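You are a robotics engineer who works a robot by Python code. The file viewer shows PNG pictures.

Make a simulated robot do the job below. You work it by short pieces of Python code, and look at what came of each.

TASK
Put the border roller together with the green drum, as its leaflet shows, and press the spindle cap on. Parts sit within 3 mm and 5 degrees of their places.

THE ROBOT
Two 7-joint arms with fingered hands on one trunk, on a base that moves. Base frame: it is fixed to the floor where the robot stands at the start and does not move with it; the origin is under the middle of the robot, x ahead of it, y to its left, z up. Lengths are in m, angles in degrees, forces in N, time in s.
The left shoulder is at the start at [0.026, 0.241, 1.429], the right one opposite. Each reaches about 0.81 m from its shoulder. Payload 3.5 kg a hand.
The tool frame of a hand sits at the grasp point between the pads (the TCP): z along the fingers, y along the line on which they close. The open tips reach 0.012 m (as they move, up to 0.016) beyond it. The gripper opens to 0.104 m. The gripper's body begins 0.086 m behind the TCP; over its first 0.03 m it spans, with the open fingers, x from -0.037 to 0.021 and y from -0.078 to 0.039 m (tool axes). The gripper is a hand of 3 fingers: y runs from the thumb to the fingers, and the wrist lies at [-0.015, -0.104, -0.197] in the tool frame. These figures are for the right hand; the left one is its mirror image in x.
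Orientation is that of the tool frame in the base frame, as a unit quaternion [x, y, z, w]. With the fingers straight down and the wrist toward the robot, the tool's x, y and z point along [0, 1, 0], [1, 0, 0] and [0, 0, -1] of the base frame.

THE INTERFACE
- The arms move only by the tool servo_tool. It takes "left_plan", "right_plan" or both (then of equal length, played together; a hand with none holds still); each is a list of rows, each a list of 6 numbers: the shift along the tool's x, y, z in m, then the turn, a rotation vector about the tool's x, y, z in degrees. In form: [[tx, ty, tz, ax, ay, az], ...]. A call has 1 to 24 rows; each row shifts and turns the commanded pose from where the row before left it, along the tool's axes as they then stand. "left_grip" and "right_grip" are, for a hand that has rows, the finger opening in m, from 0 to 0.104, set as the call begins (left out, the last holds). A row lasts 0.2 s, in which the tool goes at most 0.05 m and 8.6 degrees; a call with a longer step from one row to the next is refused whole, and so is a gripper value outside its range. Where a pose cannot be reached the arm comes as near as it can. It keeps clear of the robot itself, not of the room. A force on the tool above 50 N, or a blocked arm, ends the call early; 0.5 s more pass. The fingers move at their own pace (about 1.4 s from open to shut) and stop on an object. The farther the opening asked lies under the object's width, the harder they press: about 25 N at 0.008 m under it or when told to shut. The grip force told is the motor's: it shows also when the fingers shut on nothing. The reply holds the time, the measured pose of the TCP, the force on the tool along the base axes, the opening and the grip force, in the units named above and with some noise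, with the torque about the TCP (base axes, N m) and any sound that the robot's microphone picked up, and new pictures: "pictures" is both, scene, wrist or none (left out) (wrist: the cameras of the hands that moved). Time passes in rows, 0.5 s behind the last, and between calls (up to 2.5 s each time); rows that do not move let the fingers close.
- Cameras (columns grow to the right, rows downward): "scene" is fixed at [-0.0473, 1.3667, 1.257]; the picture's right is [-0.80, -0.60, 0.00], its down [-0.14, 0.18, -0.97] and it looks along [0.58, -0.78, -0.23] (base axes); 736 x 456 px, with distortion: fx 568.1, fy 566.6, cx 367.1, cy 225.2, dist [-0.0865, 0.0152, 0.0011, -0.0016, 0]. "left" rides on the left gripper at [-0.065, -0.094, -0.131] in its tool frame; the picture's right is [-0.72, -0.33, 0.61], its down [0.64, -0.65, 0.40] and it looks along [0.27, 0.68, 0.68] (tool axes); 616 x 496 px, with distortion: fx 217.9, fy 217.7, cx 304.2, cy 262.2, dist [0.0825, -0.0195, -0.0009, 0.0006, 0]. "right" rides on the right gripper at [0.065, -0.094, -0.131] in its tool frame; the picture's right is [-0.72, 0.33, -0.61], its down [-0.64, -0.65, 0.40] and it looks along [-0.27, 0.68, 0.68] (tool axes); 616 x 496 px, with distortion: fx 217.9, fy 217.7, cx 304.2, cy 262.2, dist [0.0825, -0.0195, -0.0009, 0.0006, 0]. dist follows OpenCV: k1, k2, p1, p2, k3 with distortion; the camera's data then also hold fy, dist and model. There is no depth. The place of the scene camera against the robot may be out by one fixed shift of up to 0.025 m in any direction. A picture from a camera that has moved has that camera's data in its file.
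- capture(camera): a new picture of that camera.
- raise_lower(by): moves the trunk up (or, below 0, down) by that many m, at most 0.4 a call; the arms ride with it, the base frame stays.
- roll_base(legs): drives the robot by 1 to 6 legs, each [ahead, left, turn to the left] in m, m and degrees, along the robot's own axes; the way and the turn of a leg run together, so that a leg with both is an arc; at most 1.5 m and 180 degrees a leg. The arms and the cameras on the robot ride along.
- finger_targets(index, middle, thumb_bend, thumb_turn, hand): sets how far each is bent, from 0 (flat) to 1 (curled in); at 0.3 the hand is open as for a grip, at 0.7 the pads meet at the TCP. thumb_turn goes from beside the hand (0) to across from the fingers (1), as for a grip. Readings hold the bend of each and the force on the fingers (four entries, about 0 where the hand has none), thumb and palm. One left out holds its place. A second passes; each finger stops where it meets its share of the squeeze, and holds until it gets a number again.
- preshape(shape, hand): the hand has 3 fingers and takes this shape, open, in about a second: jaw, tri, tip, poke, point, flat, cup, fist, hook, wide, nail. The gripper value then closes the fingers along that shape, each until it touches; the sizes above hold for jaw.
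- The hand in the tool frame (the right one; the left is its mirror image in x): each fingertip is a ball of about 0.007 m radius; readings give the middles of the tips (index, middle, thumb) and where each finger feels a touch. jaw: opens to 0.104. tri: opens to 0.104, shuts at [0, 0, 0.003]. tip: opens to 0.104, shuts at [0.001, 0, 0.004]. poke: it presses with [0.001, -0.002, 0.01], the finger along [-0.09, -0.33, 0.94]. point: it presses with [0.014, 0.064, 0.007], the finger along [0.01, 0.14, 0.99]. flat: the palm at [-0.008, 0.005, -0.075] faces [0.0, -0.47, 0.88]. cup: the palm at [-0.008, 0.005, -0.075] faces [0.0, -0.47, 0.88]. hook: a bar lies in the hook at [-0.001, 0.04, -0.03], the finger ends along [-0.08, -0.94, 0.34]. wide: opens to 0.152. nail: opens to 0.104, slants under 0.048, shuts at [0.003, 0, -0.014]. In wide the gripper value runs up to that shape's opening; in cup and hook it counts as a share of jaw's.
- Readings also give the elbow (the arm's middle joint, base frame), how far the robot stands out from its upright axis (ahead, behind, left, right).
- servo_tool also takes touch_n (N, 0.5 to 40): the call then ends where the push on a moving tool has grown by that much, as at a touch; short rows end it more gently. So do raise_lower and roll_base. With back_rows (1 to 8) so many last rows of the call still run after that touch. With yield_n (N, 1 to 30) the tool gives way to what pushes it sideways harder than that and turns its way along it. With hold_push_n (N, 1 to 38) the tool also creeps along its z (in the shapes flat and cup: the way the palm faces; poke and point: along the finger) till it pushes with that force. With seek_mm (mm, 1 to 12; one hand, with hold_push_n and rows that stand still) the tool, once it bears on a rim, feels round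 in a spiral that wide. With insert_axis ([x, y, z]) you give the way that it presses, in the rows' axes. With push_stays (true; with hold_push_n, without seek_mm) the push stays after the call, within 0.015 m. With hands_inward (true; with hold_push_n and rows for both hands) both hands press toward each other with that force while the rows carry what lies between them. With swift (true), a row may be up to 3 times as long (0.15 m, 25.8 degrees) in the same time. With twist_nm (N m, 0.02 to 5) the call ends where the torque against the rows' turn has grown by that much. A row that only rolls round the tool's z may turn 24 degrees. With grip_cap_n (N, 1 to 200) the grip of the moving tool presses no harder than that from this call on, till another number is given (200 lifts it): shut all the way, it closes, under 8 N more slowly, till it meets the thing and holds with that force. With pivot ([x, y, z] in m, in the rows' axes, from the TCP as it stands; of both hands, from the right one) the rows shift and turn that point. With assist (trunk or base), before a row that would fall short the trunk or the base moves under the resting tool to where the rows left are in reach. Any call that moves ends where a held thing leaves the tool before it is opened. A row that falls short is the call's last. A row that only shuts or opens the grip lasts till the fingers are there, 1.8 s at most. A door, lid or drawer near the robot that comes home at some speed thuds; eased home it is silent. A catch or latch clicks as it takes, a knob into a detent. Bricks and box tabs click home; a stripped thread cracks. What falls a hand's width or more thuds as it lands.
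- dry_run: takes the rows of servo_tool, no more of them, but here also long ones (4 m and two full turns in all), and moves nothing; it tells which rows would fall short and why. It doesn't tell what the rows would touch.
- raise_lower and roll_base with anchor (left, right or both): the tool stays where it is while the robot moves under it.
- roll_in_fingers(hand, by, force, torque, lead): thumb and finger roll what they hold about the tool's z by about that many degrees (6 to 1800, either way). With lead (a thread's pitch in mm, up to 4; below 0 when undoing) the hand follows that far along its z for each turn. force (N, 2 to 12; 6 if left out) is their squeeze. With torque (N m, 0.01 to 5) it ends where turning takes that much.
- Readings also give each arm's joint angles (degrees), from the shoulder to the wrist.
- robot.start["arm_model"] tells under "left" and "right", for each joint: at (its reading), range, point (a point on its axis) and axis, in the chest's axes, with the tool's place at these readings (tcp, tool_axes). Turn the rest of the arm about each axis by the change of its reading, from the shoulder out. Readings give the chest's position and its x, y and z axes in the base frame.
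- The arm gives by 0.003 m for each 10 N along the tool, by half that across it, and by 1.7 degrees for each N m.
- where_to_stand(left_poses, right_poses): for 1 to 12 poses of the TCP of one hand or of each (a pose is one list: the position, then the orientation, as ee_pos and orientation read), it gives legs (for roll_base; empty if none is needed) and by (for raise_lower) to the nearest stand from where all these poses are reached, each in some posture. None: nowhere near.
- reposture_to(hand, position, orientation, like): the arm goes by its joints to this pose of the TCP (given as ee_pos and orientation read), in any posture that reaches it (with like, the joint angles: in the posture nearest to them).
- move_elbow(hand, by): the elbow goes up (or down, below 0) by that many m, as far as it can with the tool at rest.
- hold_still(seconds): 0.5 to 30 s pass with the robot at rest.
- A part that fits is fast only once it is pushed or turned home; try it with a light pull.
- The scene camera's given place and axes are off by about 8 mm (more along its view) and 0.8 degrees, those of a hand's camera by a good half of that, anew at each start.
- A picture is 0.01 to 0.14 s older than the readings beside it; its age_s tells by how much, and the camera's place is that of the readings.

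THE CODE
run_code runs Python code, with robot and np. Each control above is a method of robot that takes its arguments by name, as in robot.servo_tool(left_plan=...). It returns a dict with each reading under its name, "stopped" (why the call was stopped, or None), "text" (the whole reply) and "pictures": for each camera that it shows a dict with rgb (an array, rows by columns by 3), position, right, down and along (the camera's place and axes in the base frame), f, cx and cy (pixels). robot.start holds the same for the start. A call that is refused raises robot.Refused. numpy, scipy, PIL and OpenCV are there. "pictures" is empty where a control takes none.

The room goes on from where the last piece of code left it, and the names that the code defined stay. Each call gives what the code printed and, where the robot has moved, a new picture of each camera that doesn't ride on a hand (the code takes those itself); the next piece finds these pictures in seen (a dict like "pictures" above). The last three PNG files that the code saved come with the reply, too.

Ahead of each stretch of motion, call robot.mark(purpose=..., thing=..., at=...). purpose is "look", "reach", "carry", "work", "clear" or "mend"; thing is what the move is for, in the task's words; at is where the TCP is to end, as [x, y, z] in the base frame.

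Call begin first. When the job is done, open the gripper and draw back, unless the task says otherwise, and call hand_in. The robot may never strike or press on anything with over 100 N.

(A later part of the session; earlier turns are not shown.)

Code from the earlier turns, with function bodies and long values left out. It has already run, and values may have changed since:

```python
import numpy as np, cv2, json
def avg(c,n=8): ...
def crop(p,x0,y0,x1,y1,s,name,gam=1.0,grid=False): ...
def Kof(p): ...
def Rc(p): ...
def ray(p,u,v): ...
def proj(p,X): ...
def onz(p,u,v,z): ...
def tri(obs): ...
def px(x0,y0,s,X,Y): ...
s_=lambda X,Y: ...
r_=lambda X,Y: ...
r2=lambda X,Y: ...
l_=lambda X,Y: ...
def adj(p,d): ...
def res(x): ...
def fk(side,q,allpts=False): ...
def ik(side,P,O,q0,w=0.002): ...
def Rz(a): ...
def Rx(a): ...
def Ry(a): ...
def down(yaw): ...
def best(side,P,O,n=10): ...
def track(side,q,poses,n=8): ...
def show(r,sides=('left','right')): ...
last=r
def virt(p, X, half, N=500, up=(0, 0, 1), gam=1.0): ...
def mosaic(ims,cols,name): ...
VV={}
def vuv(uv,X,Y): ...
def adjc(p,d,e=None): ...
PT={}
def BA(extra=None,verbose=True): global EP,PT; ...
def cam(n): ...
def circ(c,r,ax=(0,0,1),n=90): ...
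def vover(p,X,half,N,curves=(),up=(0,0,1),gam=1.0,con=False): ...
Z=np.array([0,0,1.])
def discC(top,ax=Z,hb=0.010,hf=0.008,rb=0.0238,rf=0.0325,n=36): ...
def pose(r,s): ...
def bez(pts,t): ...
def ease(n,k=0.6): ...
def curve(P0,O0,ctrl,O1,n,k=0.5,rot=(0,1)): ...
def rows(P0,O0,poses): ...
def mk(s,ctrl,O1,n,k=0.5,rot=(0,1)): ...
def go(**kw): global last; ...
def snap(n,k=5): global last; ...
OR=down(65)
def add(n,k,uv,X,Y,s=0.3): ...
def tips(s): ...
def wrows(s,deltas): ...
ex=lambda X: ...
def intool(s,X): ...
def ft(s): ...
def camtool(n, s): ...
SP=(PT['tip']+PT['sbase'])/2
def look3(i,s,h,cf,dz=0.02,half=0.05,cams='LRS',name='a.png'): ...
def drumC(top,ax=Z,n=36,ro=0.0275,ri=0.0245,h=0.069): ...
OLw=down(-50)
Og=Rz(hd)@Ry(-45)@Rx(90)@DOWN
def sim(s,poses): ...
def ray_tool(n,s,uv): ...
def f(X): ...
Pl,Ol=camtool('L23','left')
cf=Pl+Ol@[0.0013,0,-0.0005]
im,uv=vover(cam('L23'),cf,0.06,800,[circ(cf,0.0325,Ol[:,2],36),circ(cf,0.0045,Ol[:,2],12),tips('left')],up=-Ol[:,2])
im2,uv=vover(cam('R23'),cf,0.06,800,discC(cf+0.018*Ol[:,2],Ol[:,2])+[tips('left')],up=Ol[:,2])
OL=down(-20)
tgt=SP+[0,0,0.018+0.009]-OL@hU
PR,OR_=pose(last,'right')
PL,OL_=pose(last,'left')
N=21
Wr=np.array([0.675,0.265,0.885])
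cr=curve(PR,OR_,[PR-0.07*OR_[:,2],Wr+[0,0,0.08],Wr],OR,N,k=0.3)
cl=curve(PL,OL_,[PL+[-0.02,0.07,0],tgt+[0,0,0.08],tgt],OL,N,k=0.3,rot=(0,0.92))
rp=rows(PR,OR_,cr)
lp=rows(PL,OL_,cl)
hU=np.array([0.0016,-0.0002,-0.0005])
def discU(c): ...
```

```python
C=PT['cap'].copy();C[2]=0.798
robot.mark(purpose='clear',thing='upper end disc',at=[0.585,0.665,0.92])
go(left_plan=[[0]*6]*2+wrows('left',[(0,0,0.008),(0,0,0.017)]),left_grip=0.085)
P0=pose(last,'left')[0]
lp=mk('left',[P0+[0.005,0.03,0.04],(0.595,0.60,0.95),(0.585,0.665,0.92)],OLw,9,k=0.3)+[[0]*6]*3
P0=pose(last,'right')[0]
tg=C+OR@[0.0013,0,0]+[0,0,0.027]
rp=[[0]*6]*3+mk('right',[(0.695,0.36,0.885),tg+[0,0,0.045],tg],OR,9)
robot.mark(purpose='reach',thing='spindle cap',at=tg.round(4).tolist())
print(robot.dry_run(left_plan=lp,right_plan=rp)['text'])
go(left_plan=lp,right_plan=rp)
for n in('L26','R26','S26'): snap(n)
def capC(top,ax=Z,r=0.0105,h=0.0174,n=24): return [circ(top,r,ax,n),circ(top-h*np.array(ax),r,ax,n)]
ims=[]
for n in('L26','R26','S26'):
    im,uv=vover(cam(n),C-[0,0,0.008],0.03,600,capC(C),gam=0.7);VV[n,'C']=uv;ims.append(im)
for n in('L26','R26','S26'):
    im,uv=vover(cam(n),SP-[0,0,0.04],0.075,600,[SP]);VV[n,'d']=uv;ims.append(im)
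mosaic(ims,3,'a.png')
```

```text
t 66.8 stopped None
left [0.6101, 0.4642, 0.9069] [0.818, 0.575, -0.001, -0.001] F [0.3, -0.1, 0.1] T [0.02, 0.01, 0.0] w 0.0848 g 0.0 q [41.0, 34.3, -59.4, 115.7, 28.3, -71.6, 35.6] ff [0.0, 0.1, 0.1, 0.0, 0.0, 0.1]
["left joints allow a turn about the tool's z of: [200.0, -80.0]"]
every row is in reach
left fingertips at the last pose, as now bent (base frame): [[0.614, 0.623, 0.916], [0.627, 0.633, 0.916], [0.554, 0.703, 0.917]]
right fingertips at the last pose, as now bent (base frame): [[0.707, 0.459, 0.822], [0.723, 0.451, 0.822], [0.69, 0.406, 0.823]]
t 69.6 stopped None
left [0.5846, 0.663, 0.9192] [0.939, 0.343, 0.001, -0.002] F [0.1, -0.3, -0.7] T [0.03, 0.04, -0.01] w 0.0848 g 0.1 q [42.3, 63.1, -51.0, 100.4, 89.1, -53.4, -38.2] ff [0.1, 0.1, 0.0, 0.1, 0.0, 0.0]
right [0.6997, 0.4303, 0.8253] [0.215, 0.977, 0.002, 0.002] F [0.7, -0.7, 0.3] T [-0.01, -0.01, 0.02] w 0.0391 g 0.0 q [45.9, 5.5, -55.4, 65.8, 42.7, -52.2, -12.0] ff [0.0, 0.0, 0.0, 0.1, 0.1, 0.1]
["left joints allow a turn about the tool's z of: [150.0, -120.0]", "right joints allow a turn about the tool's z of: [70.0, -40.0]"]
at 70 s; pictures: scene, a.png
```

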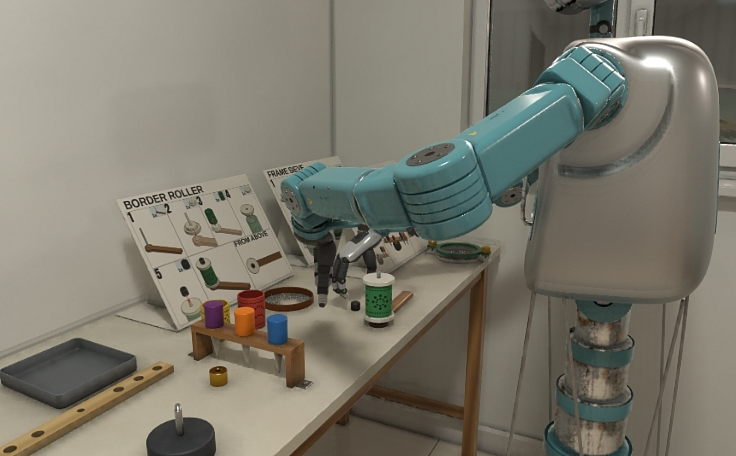

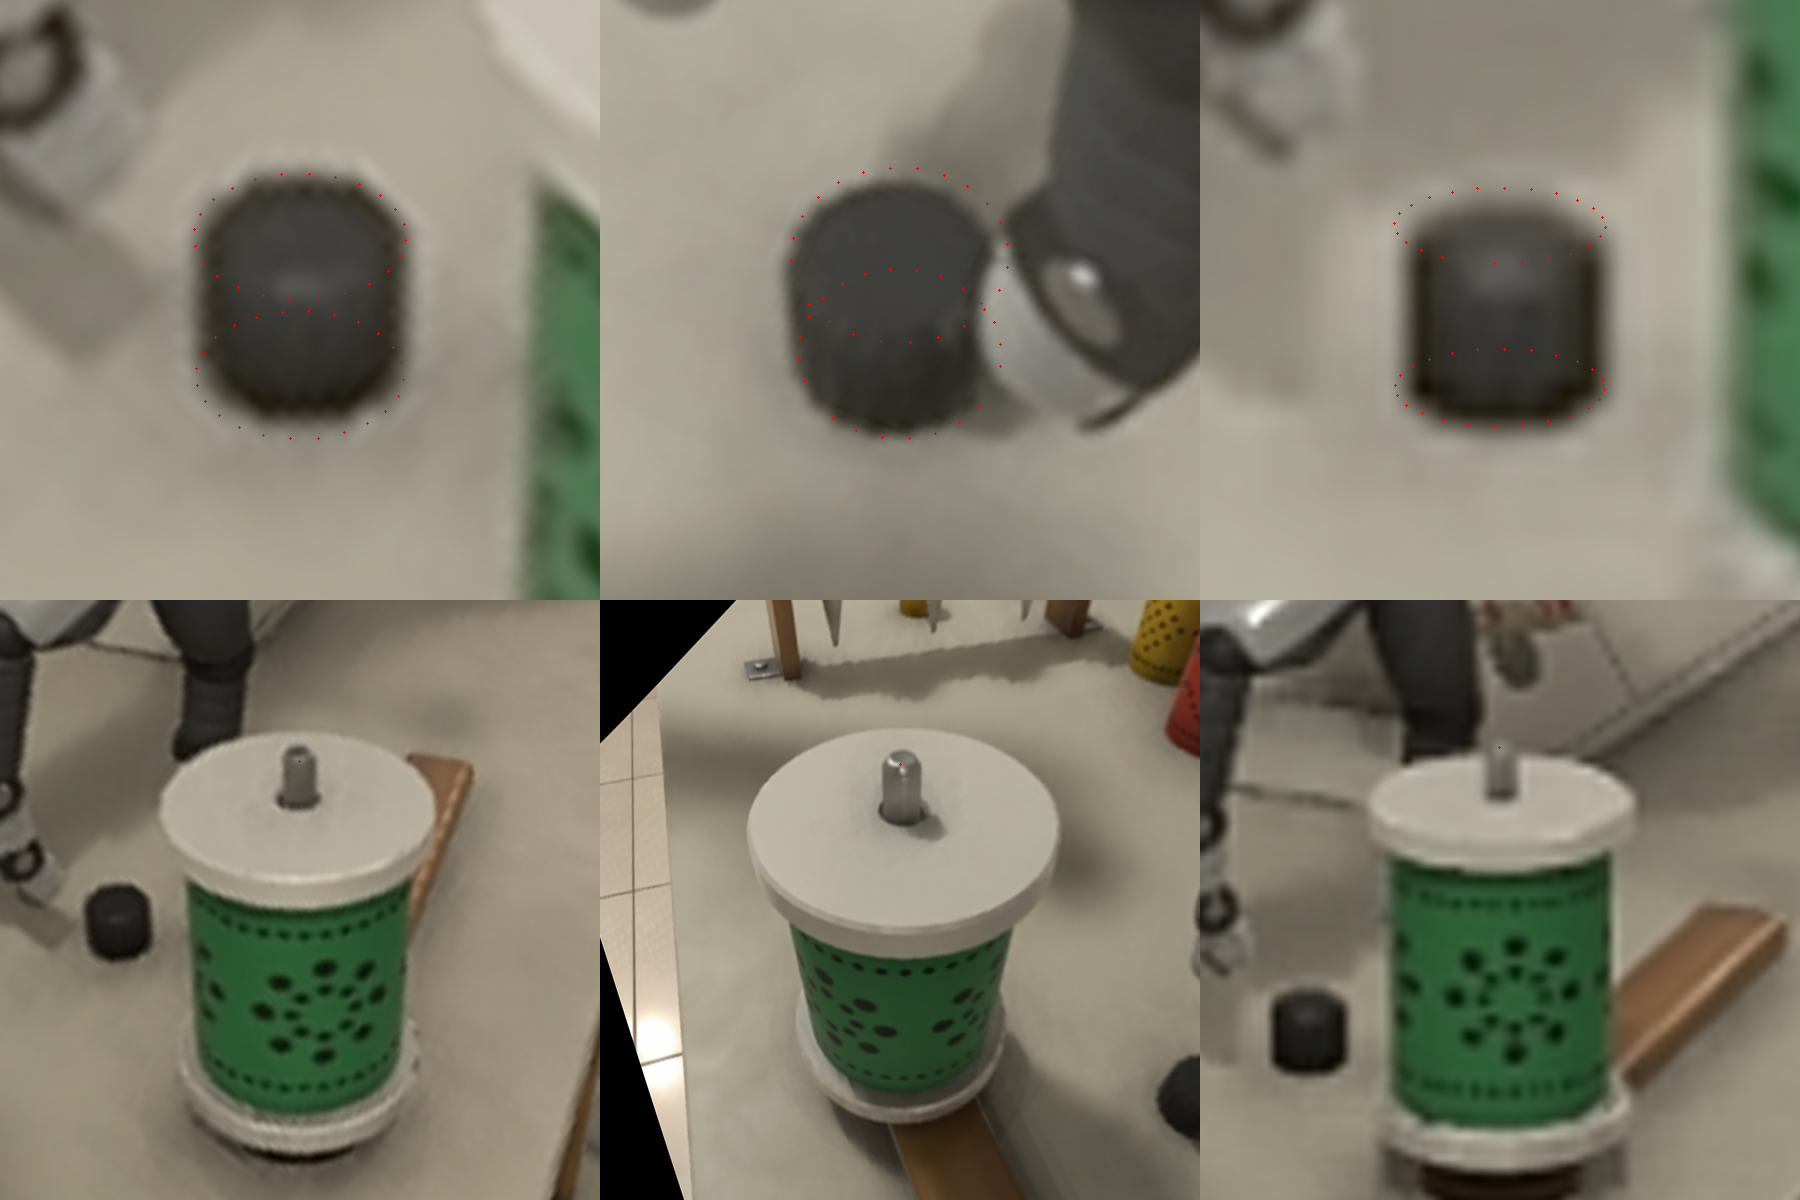

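```python
P,O=camtool('R26','right');print(P,pose(last,'right')[0]);P=(P+pose(last,'right')[0])/2
Cc=C+[-0.0003,0.0004,0];Cc[2]=0.7966
d=Cc+OR@[0.0013,0,0]-P;d[2]=0.7955-P[2];print(d)
robot.mark(purpose='reach',thing='spindle cap',at=(P+d).round(4).tolist())
P0=pose(last,'right')[0]
go(right_plan=mk('right',[P0+d*[1,1,0.4],P0+d],None,5),right_grip=0.03,touch_n=3);ft('right')
for n in('L27','R27','S27'): snap(n)
ims=[]
for n in('L27','R27','S27'):
    im,uv=vover(cam(n),Cc-[0,0,0.008],0.035,600,capC(Cc,h=0.016)+[tips('right')],gam=0.7);VV[n,'C']=uv;ims.append(im)
mosaic(ims,3,'a.png')
P,O=camtool('R27','right');print(O.T@(Cc-P),intool('right',Cc))
```

```text
[0.70080449 0.42964372 0.82548194] [0.6997 0.4303 0.8253]
[ 0.00092458  0.00138651 -0.02989097]
t 71.4 stopped None
right [0.703, 0.4337, 0.7967] [0.215, 0.977, 0.002, 0.002] F [-0.1, 1.0, -0.3] T [-0.04, 0.01, -0.06] w 0.0313 g 0.0 q [45.4, 2.8, -55.7, 57.9, 44.0, -47.1, -16.2] ff [0.0, 0.0, 0.0, 0.0, 0.0, 0.0]
["right joints allow a turn about the tool's z of: [60.0, -30.0]"]
[[0.0063, 0.0219, 0.004], [-0.011, 0.0218, 0.0048], [-0.0005, -0.0234, 0.0032]] None
[-0.00051306 -0.00073364 -0.0002156 ] [-0.0006 -0.0029  0.0001]
at 71 s; pictures: scene, a.png
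```

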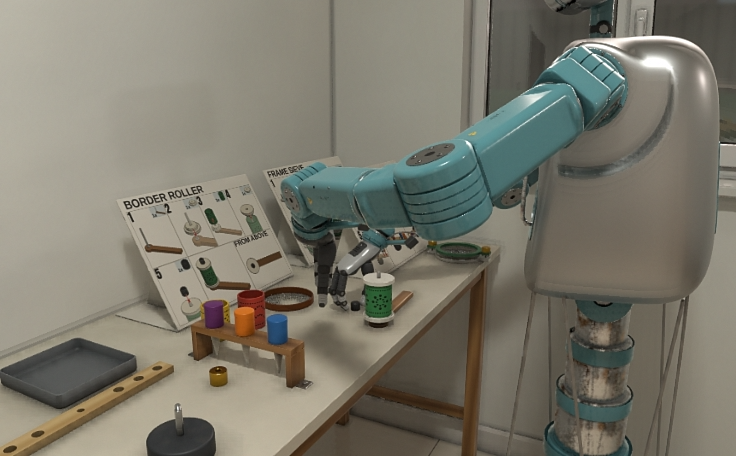

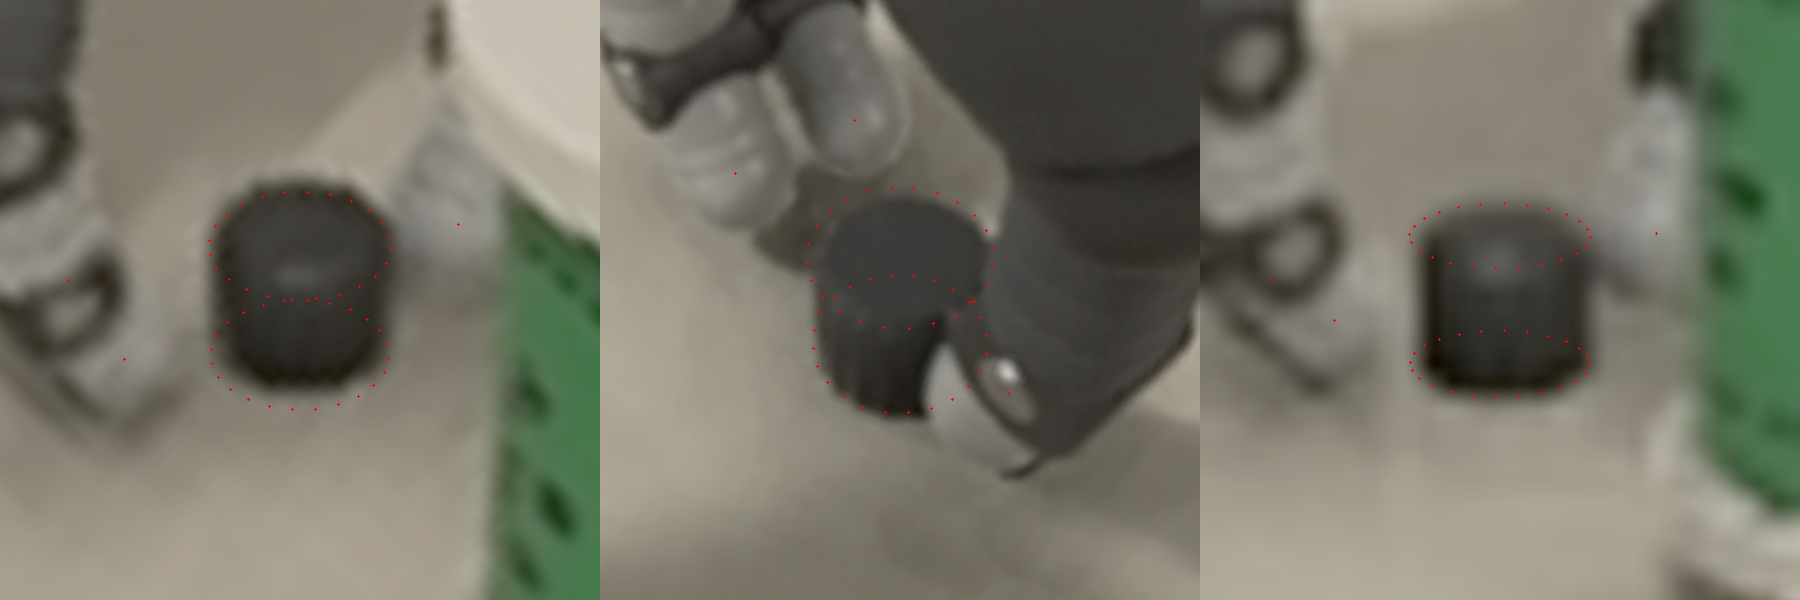

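```python
go(right_plan=[[0.0003,-0.001,0.0012,0,0,0]]+[[0]*6]*4,right_grip=0.004,grip_cap_n=14);ft('right')
for n in('L28','R28','S28'): snap(n)
ims=[]
for n in('L28','R28','S28'):
    im,uv=vover(cam(n),Cc-[0,0,0.008],0.035,600,capC(Cc,h=0.016)+[tips('right')],gam=0.7);VV[n,'C']=uv;ims.append(im)
mosaic(ims,3,'a.png')
P,O=camtool('R28','right');print(O.T@(Cc-P),intool('right',Cc))
```

```text
t 72.9 stopped None
right [0.7031, 0.4329, 0.7945] [0.215, 0.977, 0.002, 0.003] F [-0.3, -0.1, 0.1] T [0.0, 0.03, 0.01] w 0.0142 g 9.9 q [45.4, 2.7, -55.7, 57.6, 44.1, -46.8, -16.5] ff [7.3, 3.7, 0.0, 0.1, 11.4, 0.1]
["right joints allow a turn about the tool's z of: [60.0, -30.0]"]
[[0.0072, 0.0128, 0.0039], [-0.0111, 0.0117, 0.004], [0.0001, -0.0164, 0.0023]] [[0.0049, 0.0093, 0.0038], [-0.0089, 0.0083, 0.0043], [0.0003, -0.011, 0.0033]]
[-0.00012939 -0.00118004 -0.00060182] [-0.0002 -0.0022 -0.0021]
at 73 s; pictures: scene, a.png
```

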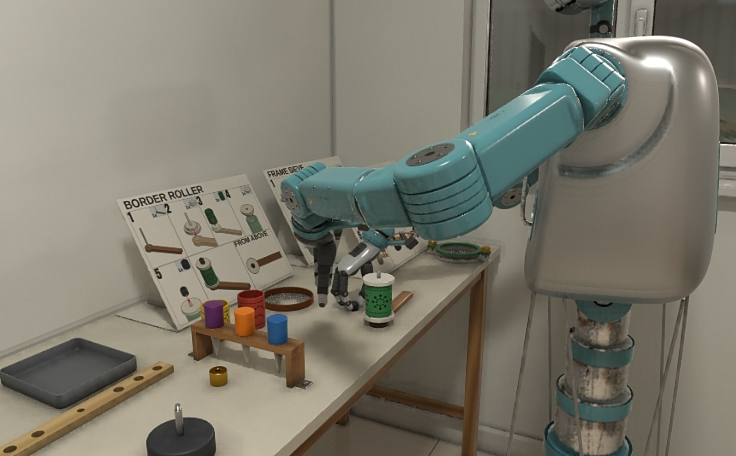

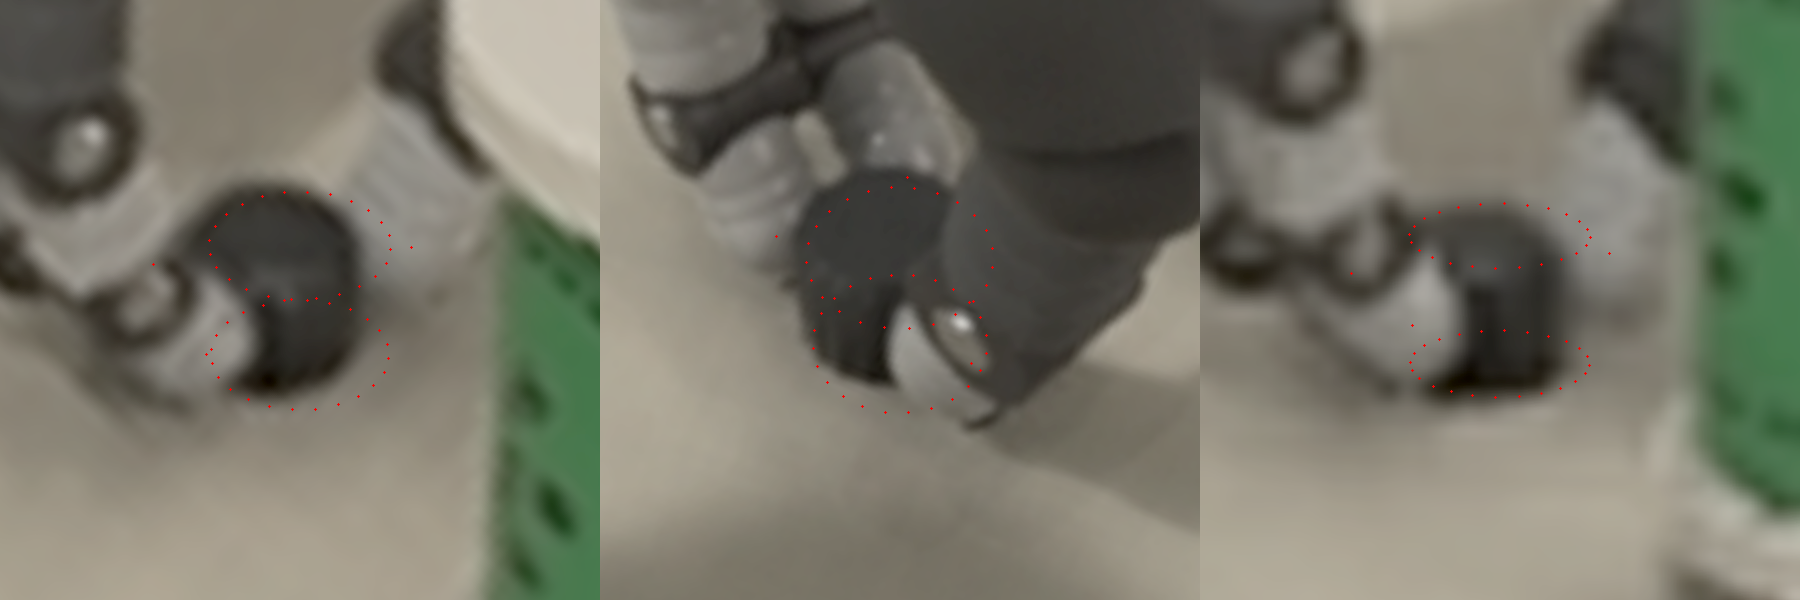

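```python
hC=np.array([-0.001,0.0008,-0.001])
tg=SP+[-0.0003,-0.0006,0.016+0.008]-OR@hC;print(tg)
robot.mark(purpose='carry',thing='spindle cap',at=tg.round(4).tolist())
P0=pose(last,'right')[0]
go(right_plan=mk('right',[P0+[0,0,0.10],P0+[0,0,0.17],(tg[0],tg[1],0.965),tg],OR,12));ft('right')
def lookC(i,half=0.035,dz=0.018):
    ns=[c+str(i) for c in 'LRS']
    for n in ns: snap(n,8)
    P,O=camtool('R'+str(i),'right');c=P+O@hC;print('P',P.round(4),'c',c.round(4),'tilt',np.degrees(O[:2,2]).round(2))
    line=np.array([[SP[0],SP[1],z] for z in np.arange(0.8834,0.896,0.003)])
    ims=[];im2=[]
    for n in ns:
        im,uv=vover(cam(n),c-[0,0,dz],half,600,capC(c,h=0.016)+[line],gam=0.7);VV[n,'C']=uv;ims.append(im)
        im2.append(vover(cam(n),c-[0,0,dz],half,600,[],gam=0.55)[0])
    mosaic(ims+im2,3,'a.png');return c
c=lookC(29)
```

```text
[0.61125795 0.4644072  0.91837007]
t 75.7 stopped None
right [0.6122, 0.4623, 0.9189] [0.22, 0.976, -0.002, -0.004] F [-0.8, -0.5, 1.4] T [0.01, 0.03, 0.02] w 0.014 g 10.0 q [45.1, 6.1, -58.3, 94.3, 32.8, -72.9, 10.4] ff [5.9, 3.2, 0.0, 0.0, 9.0, 0.0]
["right joints allow a turn about the tool's z of: [60.0, -90.0]"]
[[0.0072, 0.0128, 0.0039], [-0.0111, 0.0117, 0.004], [0.0001, -0.0164, 0.0023]] [[0.0038, 0.0091, 0.0046], [-0.0095, 0.0065, 0.0044], [0.0006, -0.0103, 0.0029]]
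P [0.6117 0.4618 0.9203] c [0.613  0.4621 0.9213] tilt [-0.59  0.06]
at 76 s; pictures: scene, a.png
```

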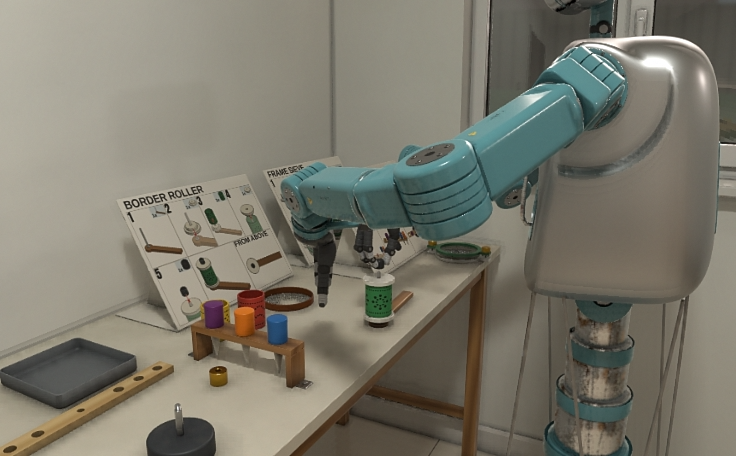

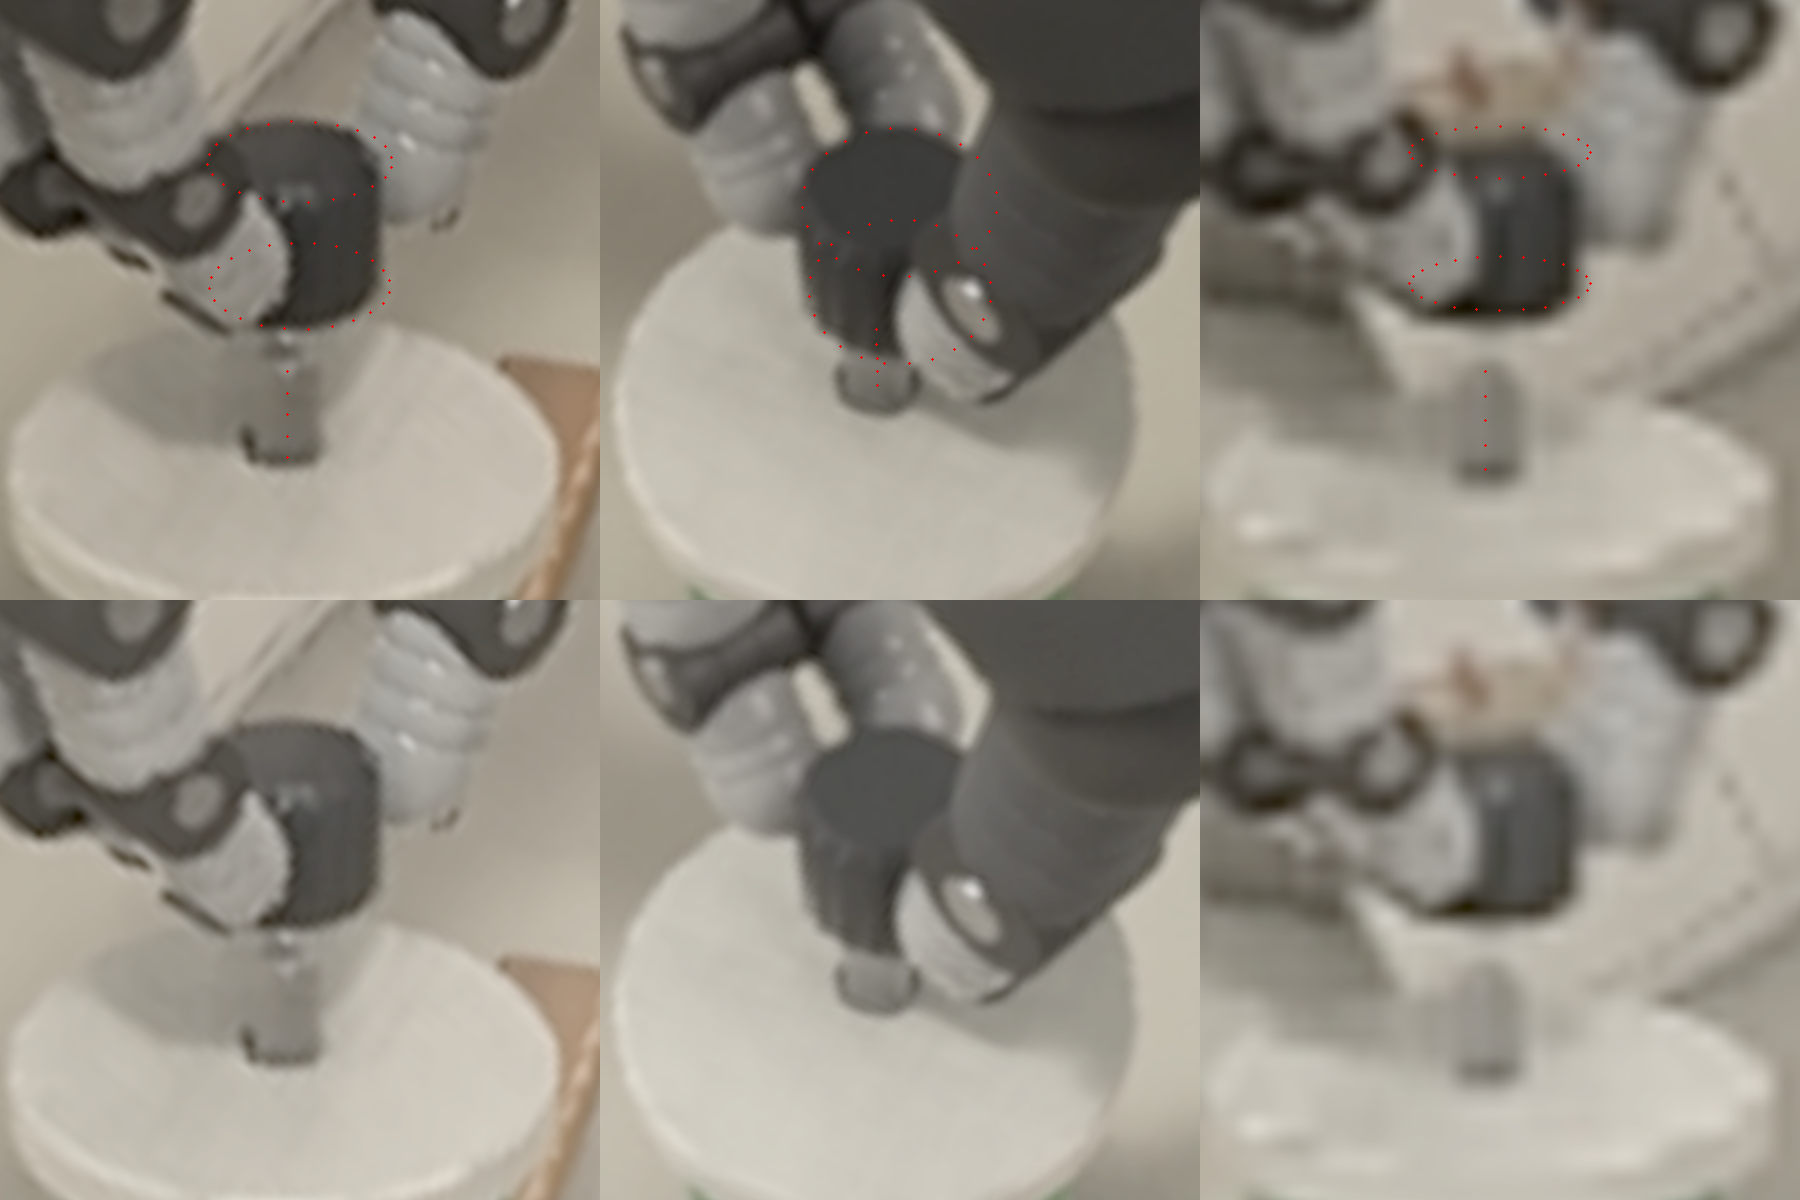

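```python
go(right_plan=wrows('right',[(-0.0002,0.0014,-0.002),(0,0.0007,-0.002),(0,0,-0.002)]),right_grip=0.0,grip_cap_n=20);ft('right')
c=lookC(30,dz=0.015)
```

```text
t 76.8 stopped None
right [0.6107, 0.4662, 0.9123] [0.22, 0.976, -0.002, -0.004] F [0.3, -0.4, 0.0] T [0.01, 0.04, -0.02] w 0.0138 g 14.5 q [44.7, 5.6, -58.7, 93.2, 32.3, -71.9, 10.3] ff [8.4, 4.0, 0.1, 0.0, 12.6, 0.0]
["right joints allow a turn about the tool's z of: [60.0, -90.0]"]
[[0.0072, 0.0128, 0.0039], [-0.0122, 0.0118, 0.0037], [0.0008, -0.0149, 0.0016]] [[0.0053, 0.01, 0.0041], [-0.0094, 0.0076, 0.0023], [0.0004, -0.0102, 0.003]]
P [0.6118 0.4643 0.9135] c [0.613  0.4646 0.9144] tilt [-0.54  0.07]
at 77 s; pictures: scene, a.png
```

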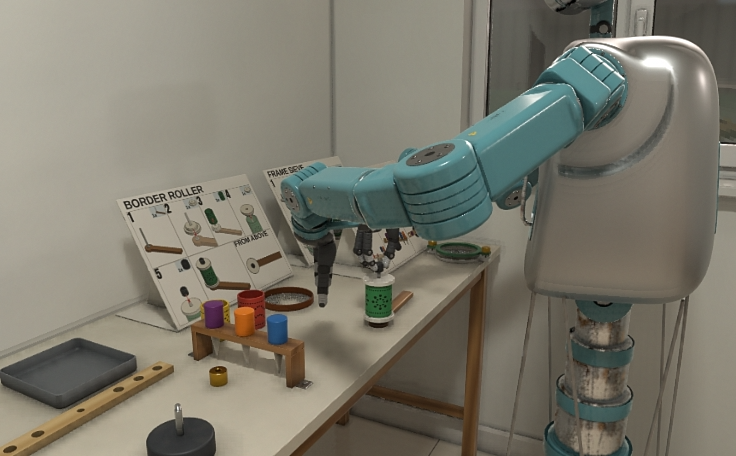

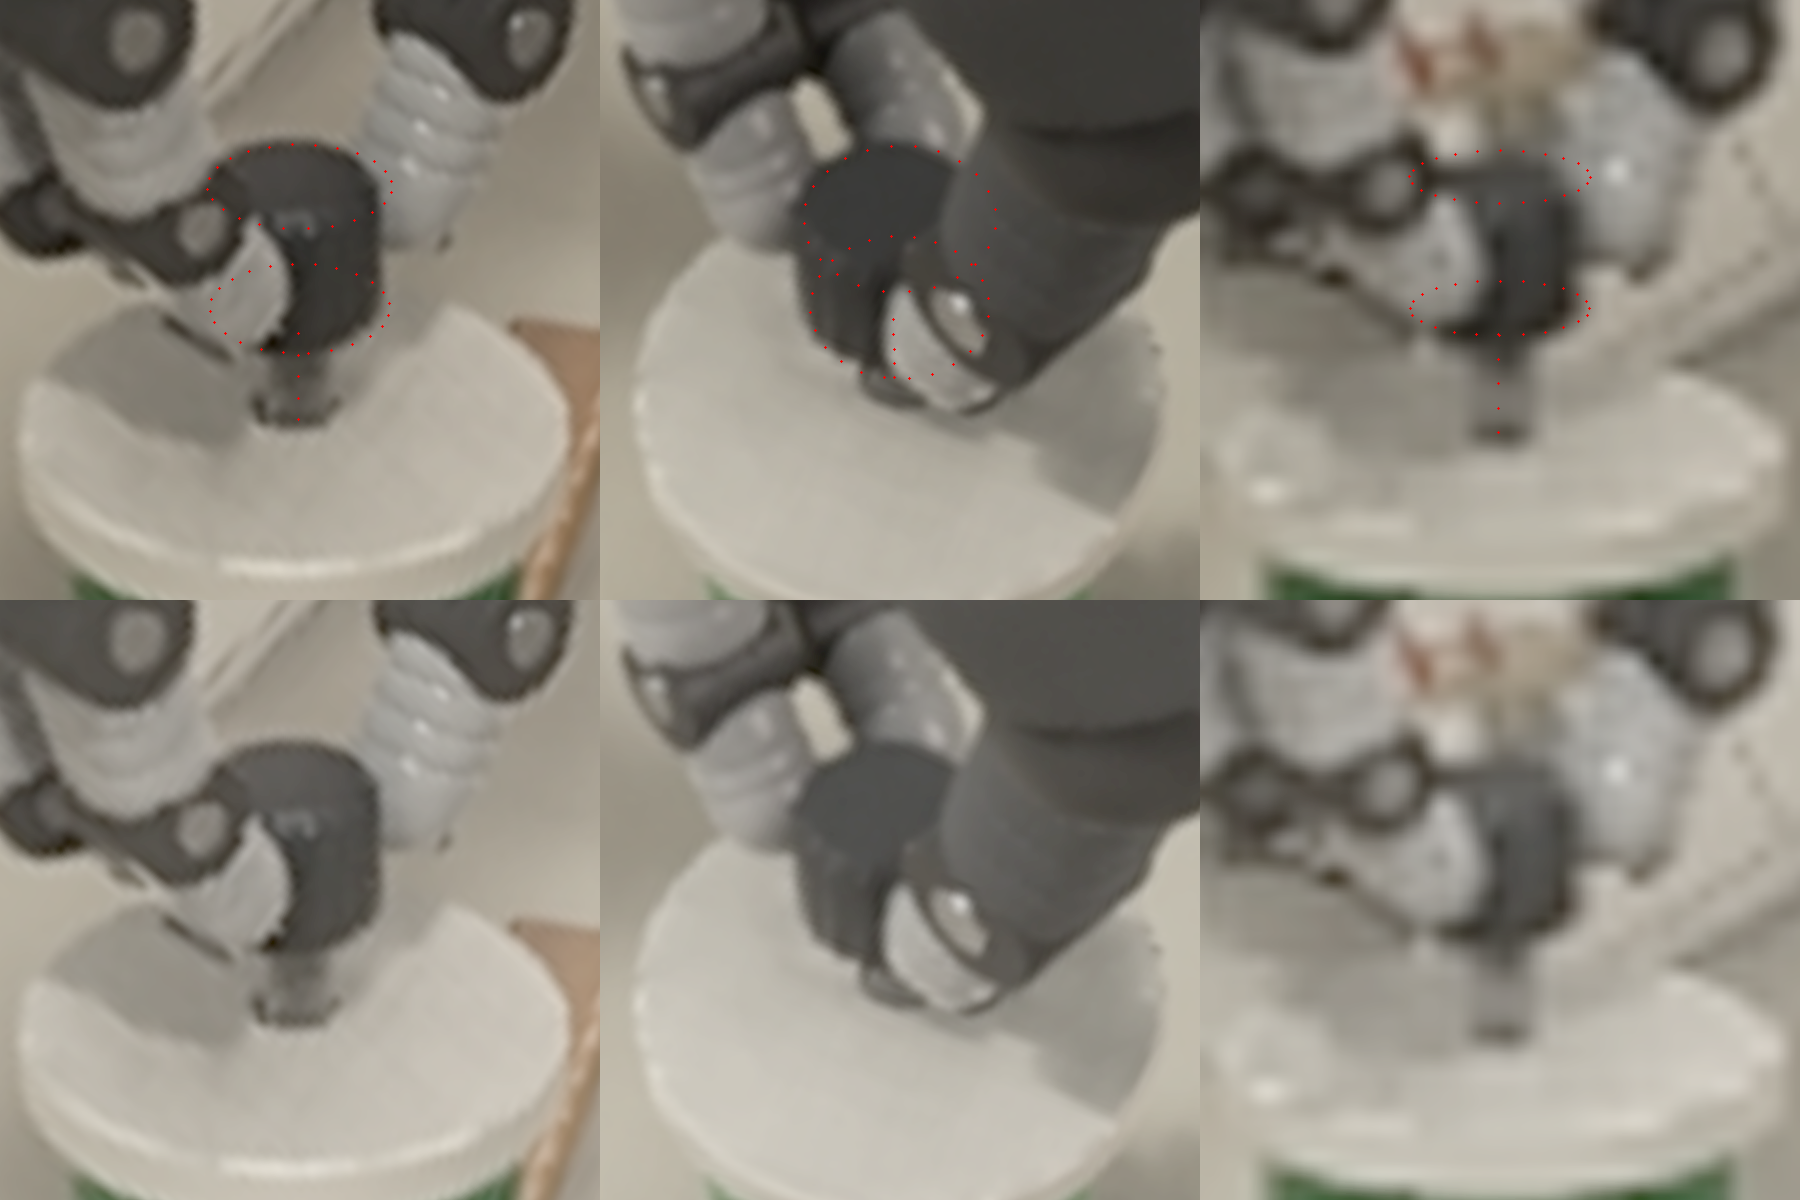

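```python
robot.mark(purpose='work',thing='spindle cap',at=[0.611,0.465,0.898])
go(right_plan=wrows('right',[(0.0001,-0.0008,-0.001)]+[(0,0,-0.0012)]*13),touch_n=4);ft('right')
c=lookC(31,dz=0.012)
```

```text
t 80.1 stopped None
right [0.6099, 0.4661, 0.8986] [0.218, 0.976, 0.0, -0.004] F [-0.7, -0.4, 2.2] T [0.05, -0.01, 0.0] w 0.014 g 20.4 q [43.5, 5.7, -59.3, 91.6, 31.5, -69.5, 9.6] ff [13.5, 6.9, 0.1, 0.0, 17.4, 0.0]
["right joints allow a turn about the tool's z of: [60.0, -90.0]"]
[[0.0057, 0.0124, 0.005], [-0.0114, 0.0107, 0.0028], [0.001, -0.0162, 0.003]] [[0.0024, 0.0099, 0.0038], [-0.0082, 0.0072, 0.0029], [0.0002, -0.0106, 0.0024]]
P [0.6118 0.4647 0.8976] c [0.613  0.465  0.8986] tilt [-0.51  0.15]
at 80 s; pictures: scene, a.png
```

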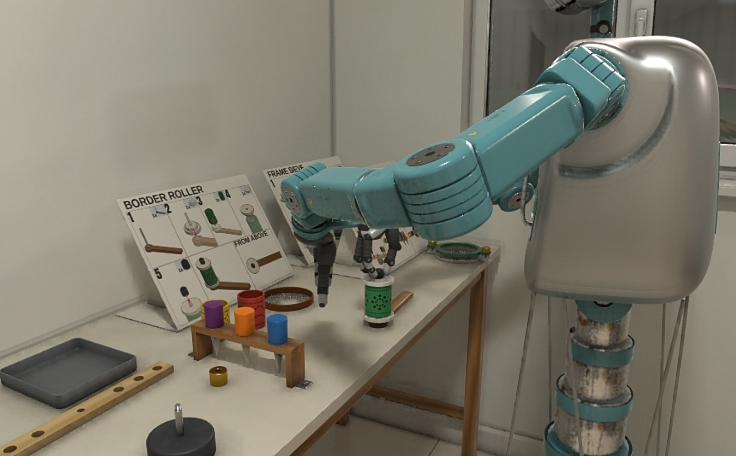

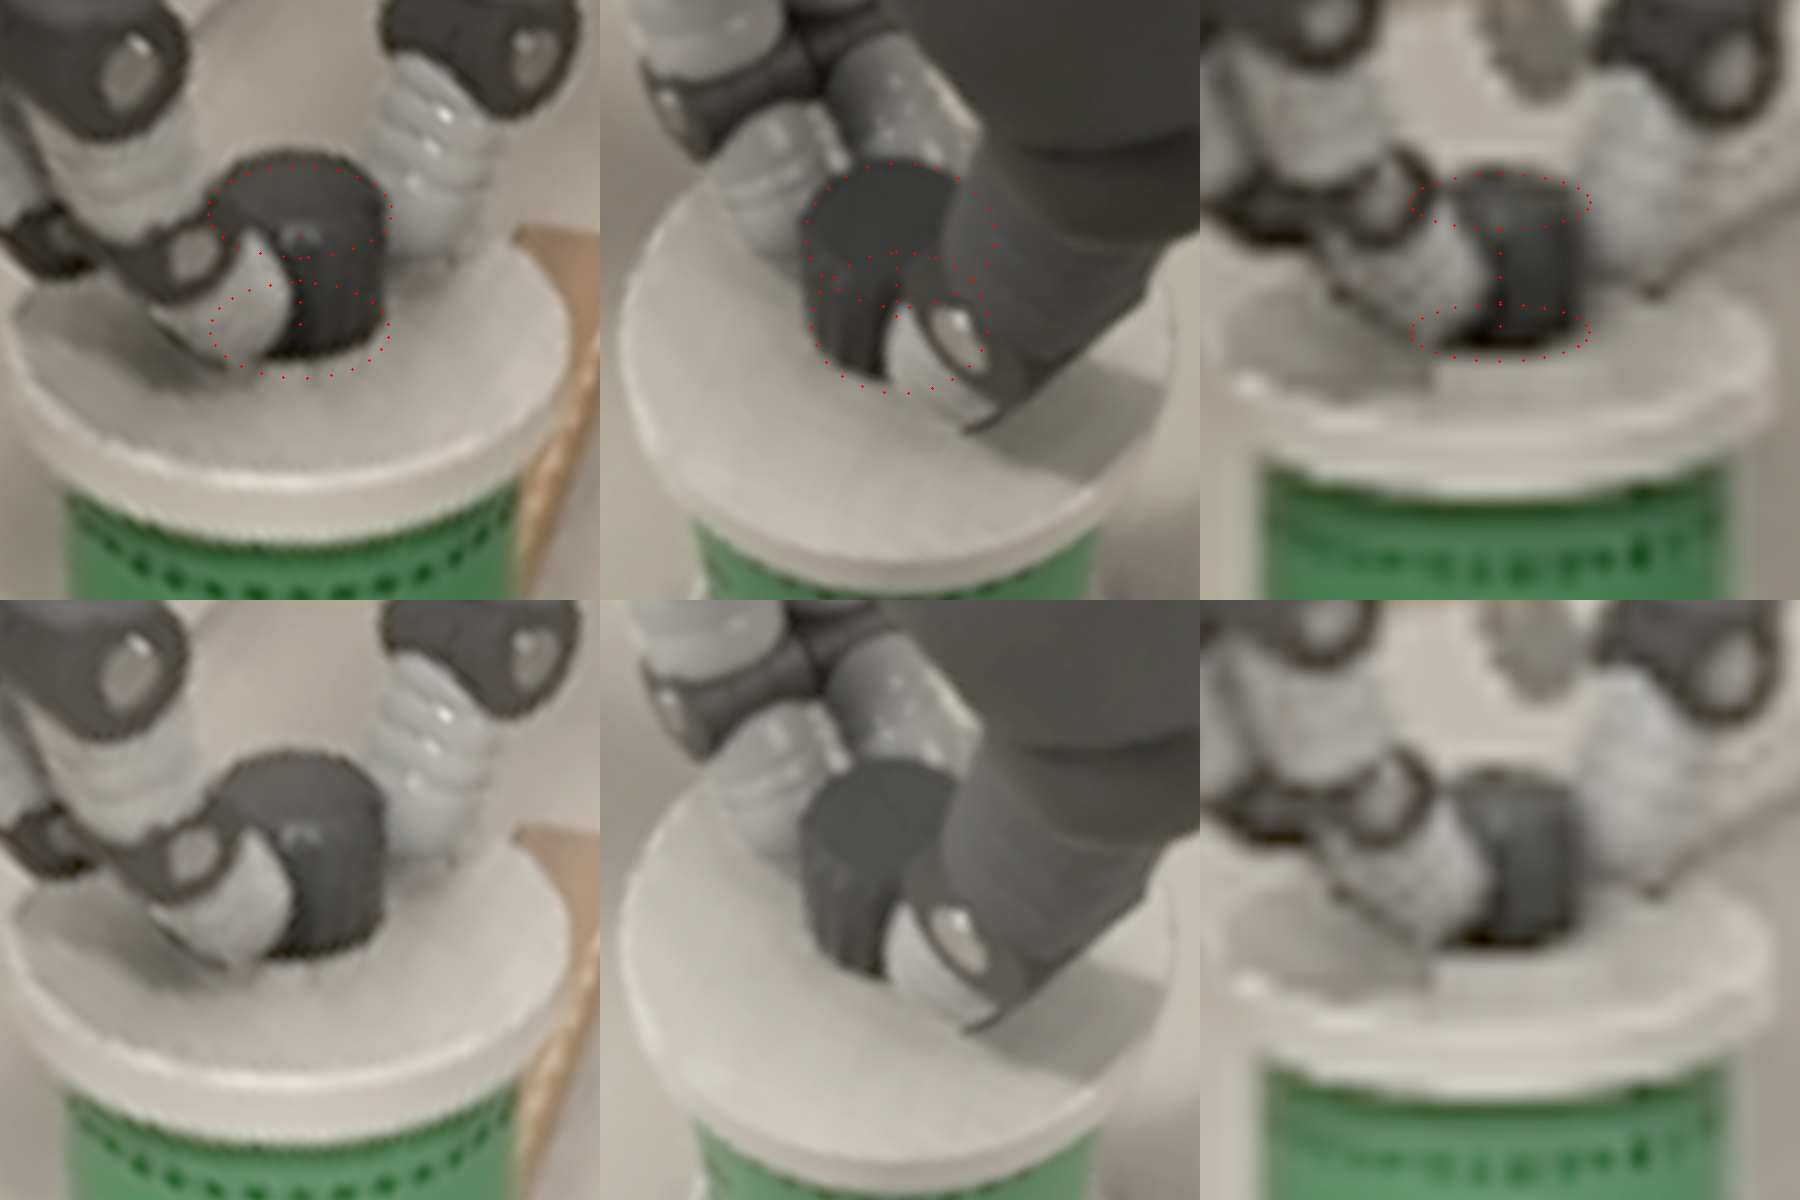

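```python
robot.mark(purpose='work',thing='spindle cap',at=[0.611,0.465,0.896])
go(right_plan=[[0]*6]*8,hold_push_n=16);ft('right')
c=lookC(32,dz=0.012)
```

```text
t 81.8 stopped None
right [0.6104, 0.4661, 0.8954] [0.219, 0.976, 0.004, -0.003] F [-1.1, -2.2, 16.3] T [-0.02, 0.01, 0.0] w 0.0139 g 19.4 q [43.2, 5.7, -59.4, 91.3, 31.2, -68.6, 9.4] ff [13.9, 8.0, 0.0, 0.0, 21.4, 0.0]
["right joints allow a turn about the tool's z of: [60.0, -80.0]", 'heard: snap']
[[0.0062, 0.0121, 0.0033], [-0.0114, 0.0107, 0.0028], [0.001, -0.0162, 0.003]] [[0.0042, 0.0095, 0.003], [-0.0075, 0.0073, 0.0032], [0.0003, -0.0109, 0.0025]]
P [0.6099 0.4659 0.8971] c [0.6111 0.4662 0.8981] tilt [-0.17  0.66]
at 82 s; pictures: scene, a.png
```

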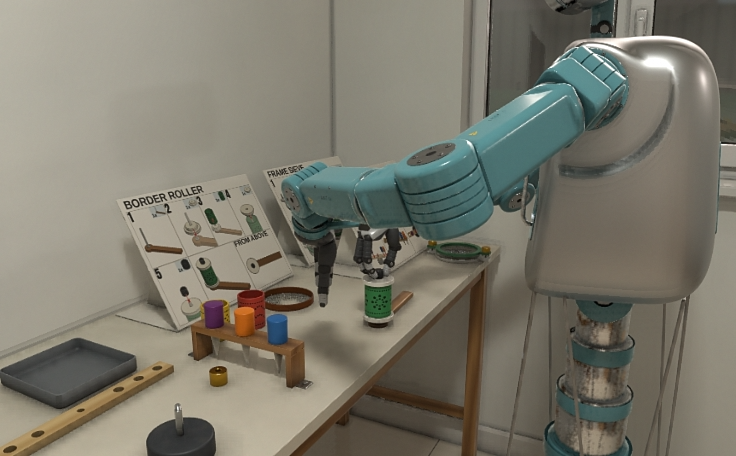

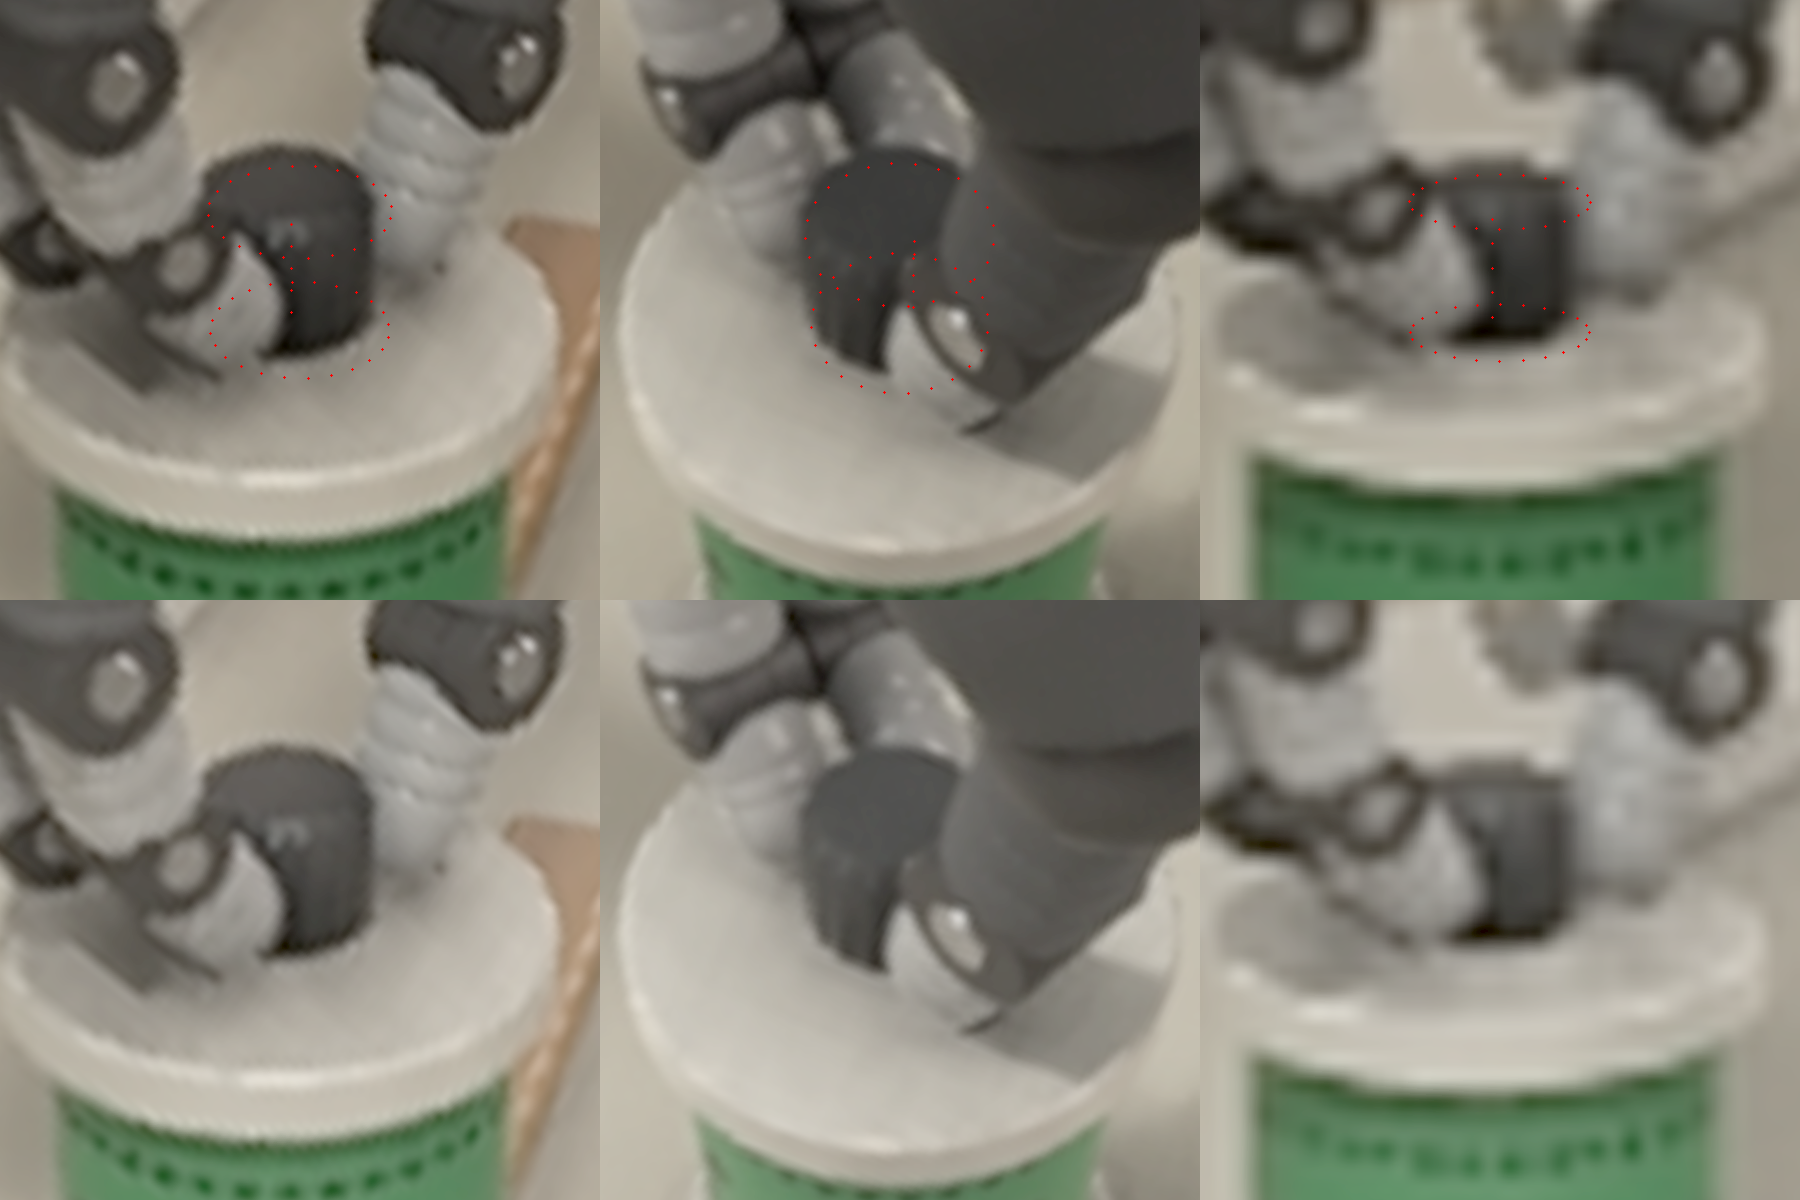

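```python
robot.mark(purpose='work',thing='spindle cap',at=[0.611,0.465,0.899])
go(right_plan=wrows('right',[(0,0,0.002)]*4)+[[0]*6]*3);ft('right')
for n in('L33','R33','S33'): snap(n,8)
ims=[vover(cam(n),SP-[0,0,0.05],0.075,600,[SP])[0] for n in('L31','S31','R31','L33','S33','R33')]
mosaic(ims,3,'a.png')
```

```text
t 83.3 stopped None
right [0.6105, 0.4668, 0.897] [0.219, 0.976, 0.001, -0.004] F [-1.1, -0.8, 5.3] T [0.04, -0.01, 0.02] w 0.0138 g 19.8 q [43.4, 5.6, -59.2, 91.5, 31.5, -69.3, 9.5] ff [14.3, 6.2, 0.0, 0.0, 19.8, 0.0]
["right joints allow a turn about the tool's z of: [60.0, -90.0]"]
[[0.0062, 0.0121, 0.0033], [-0.0123, 0.0106, 0.0027], [0.0007, -0.0162, 0.0023]] [[0.0042, 0.0082, 0.0029], [-0.0094, 0.0074, 0.0028], [-0.0003, -0.0113, 0.0021]]
at 83 s; pictures: scene, a.png
```

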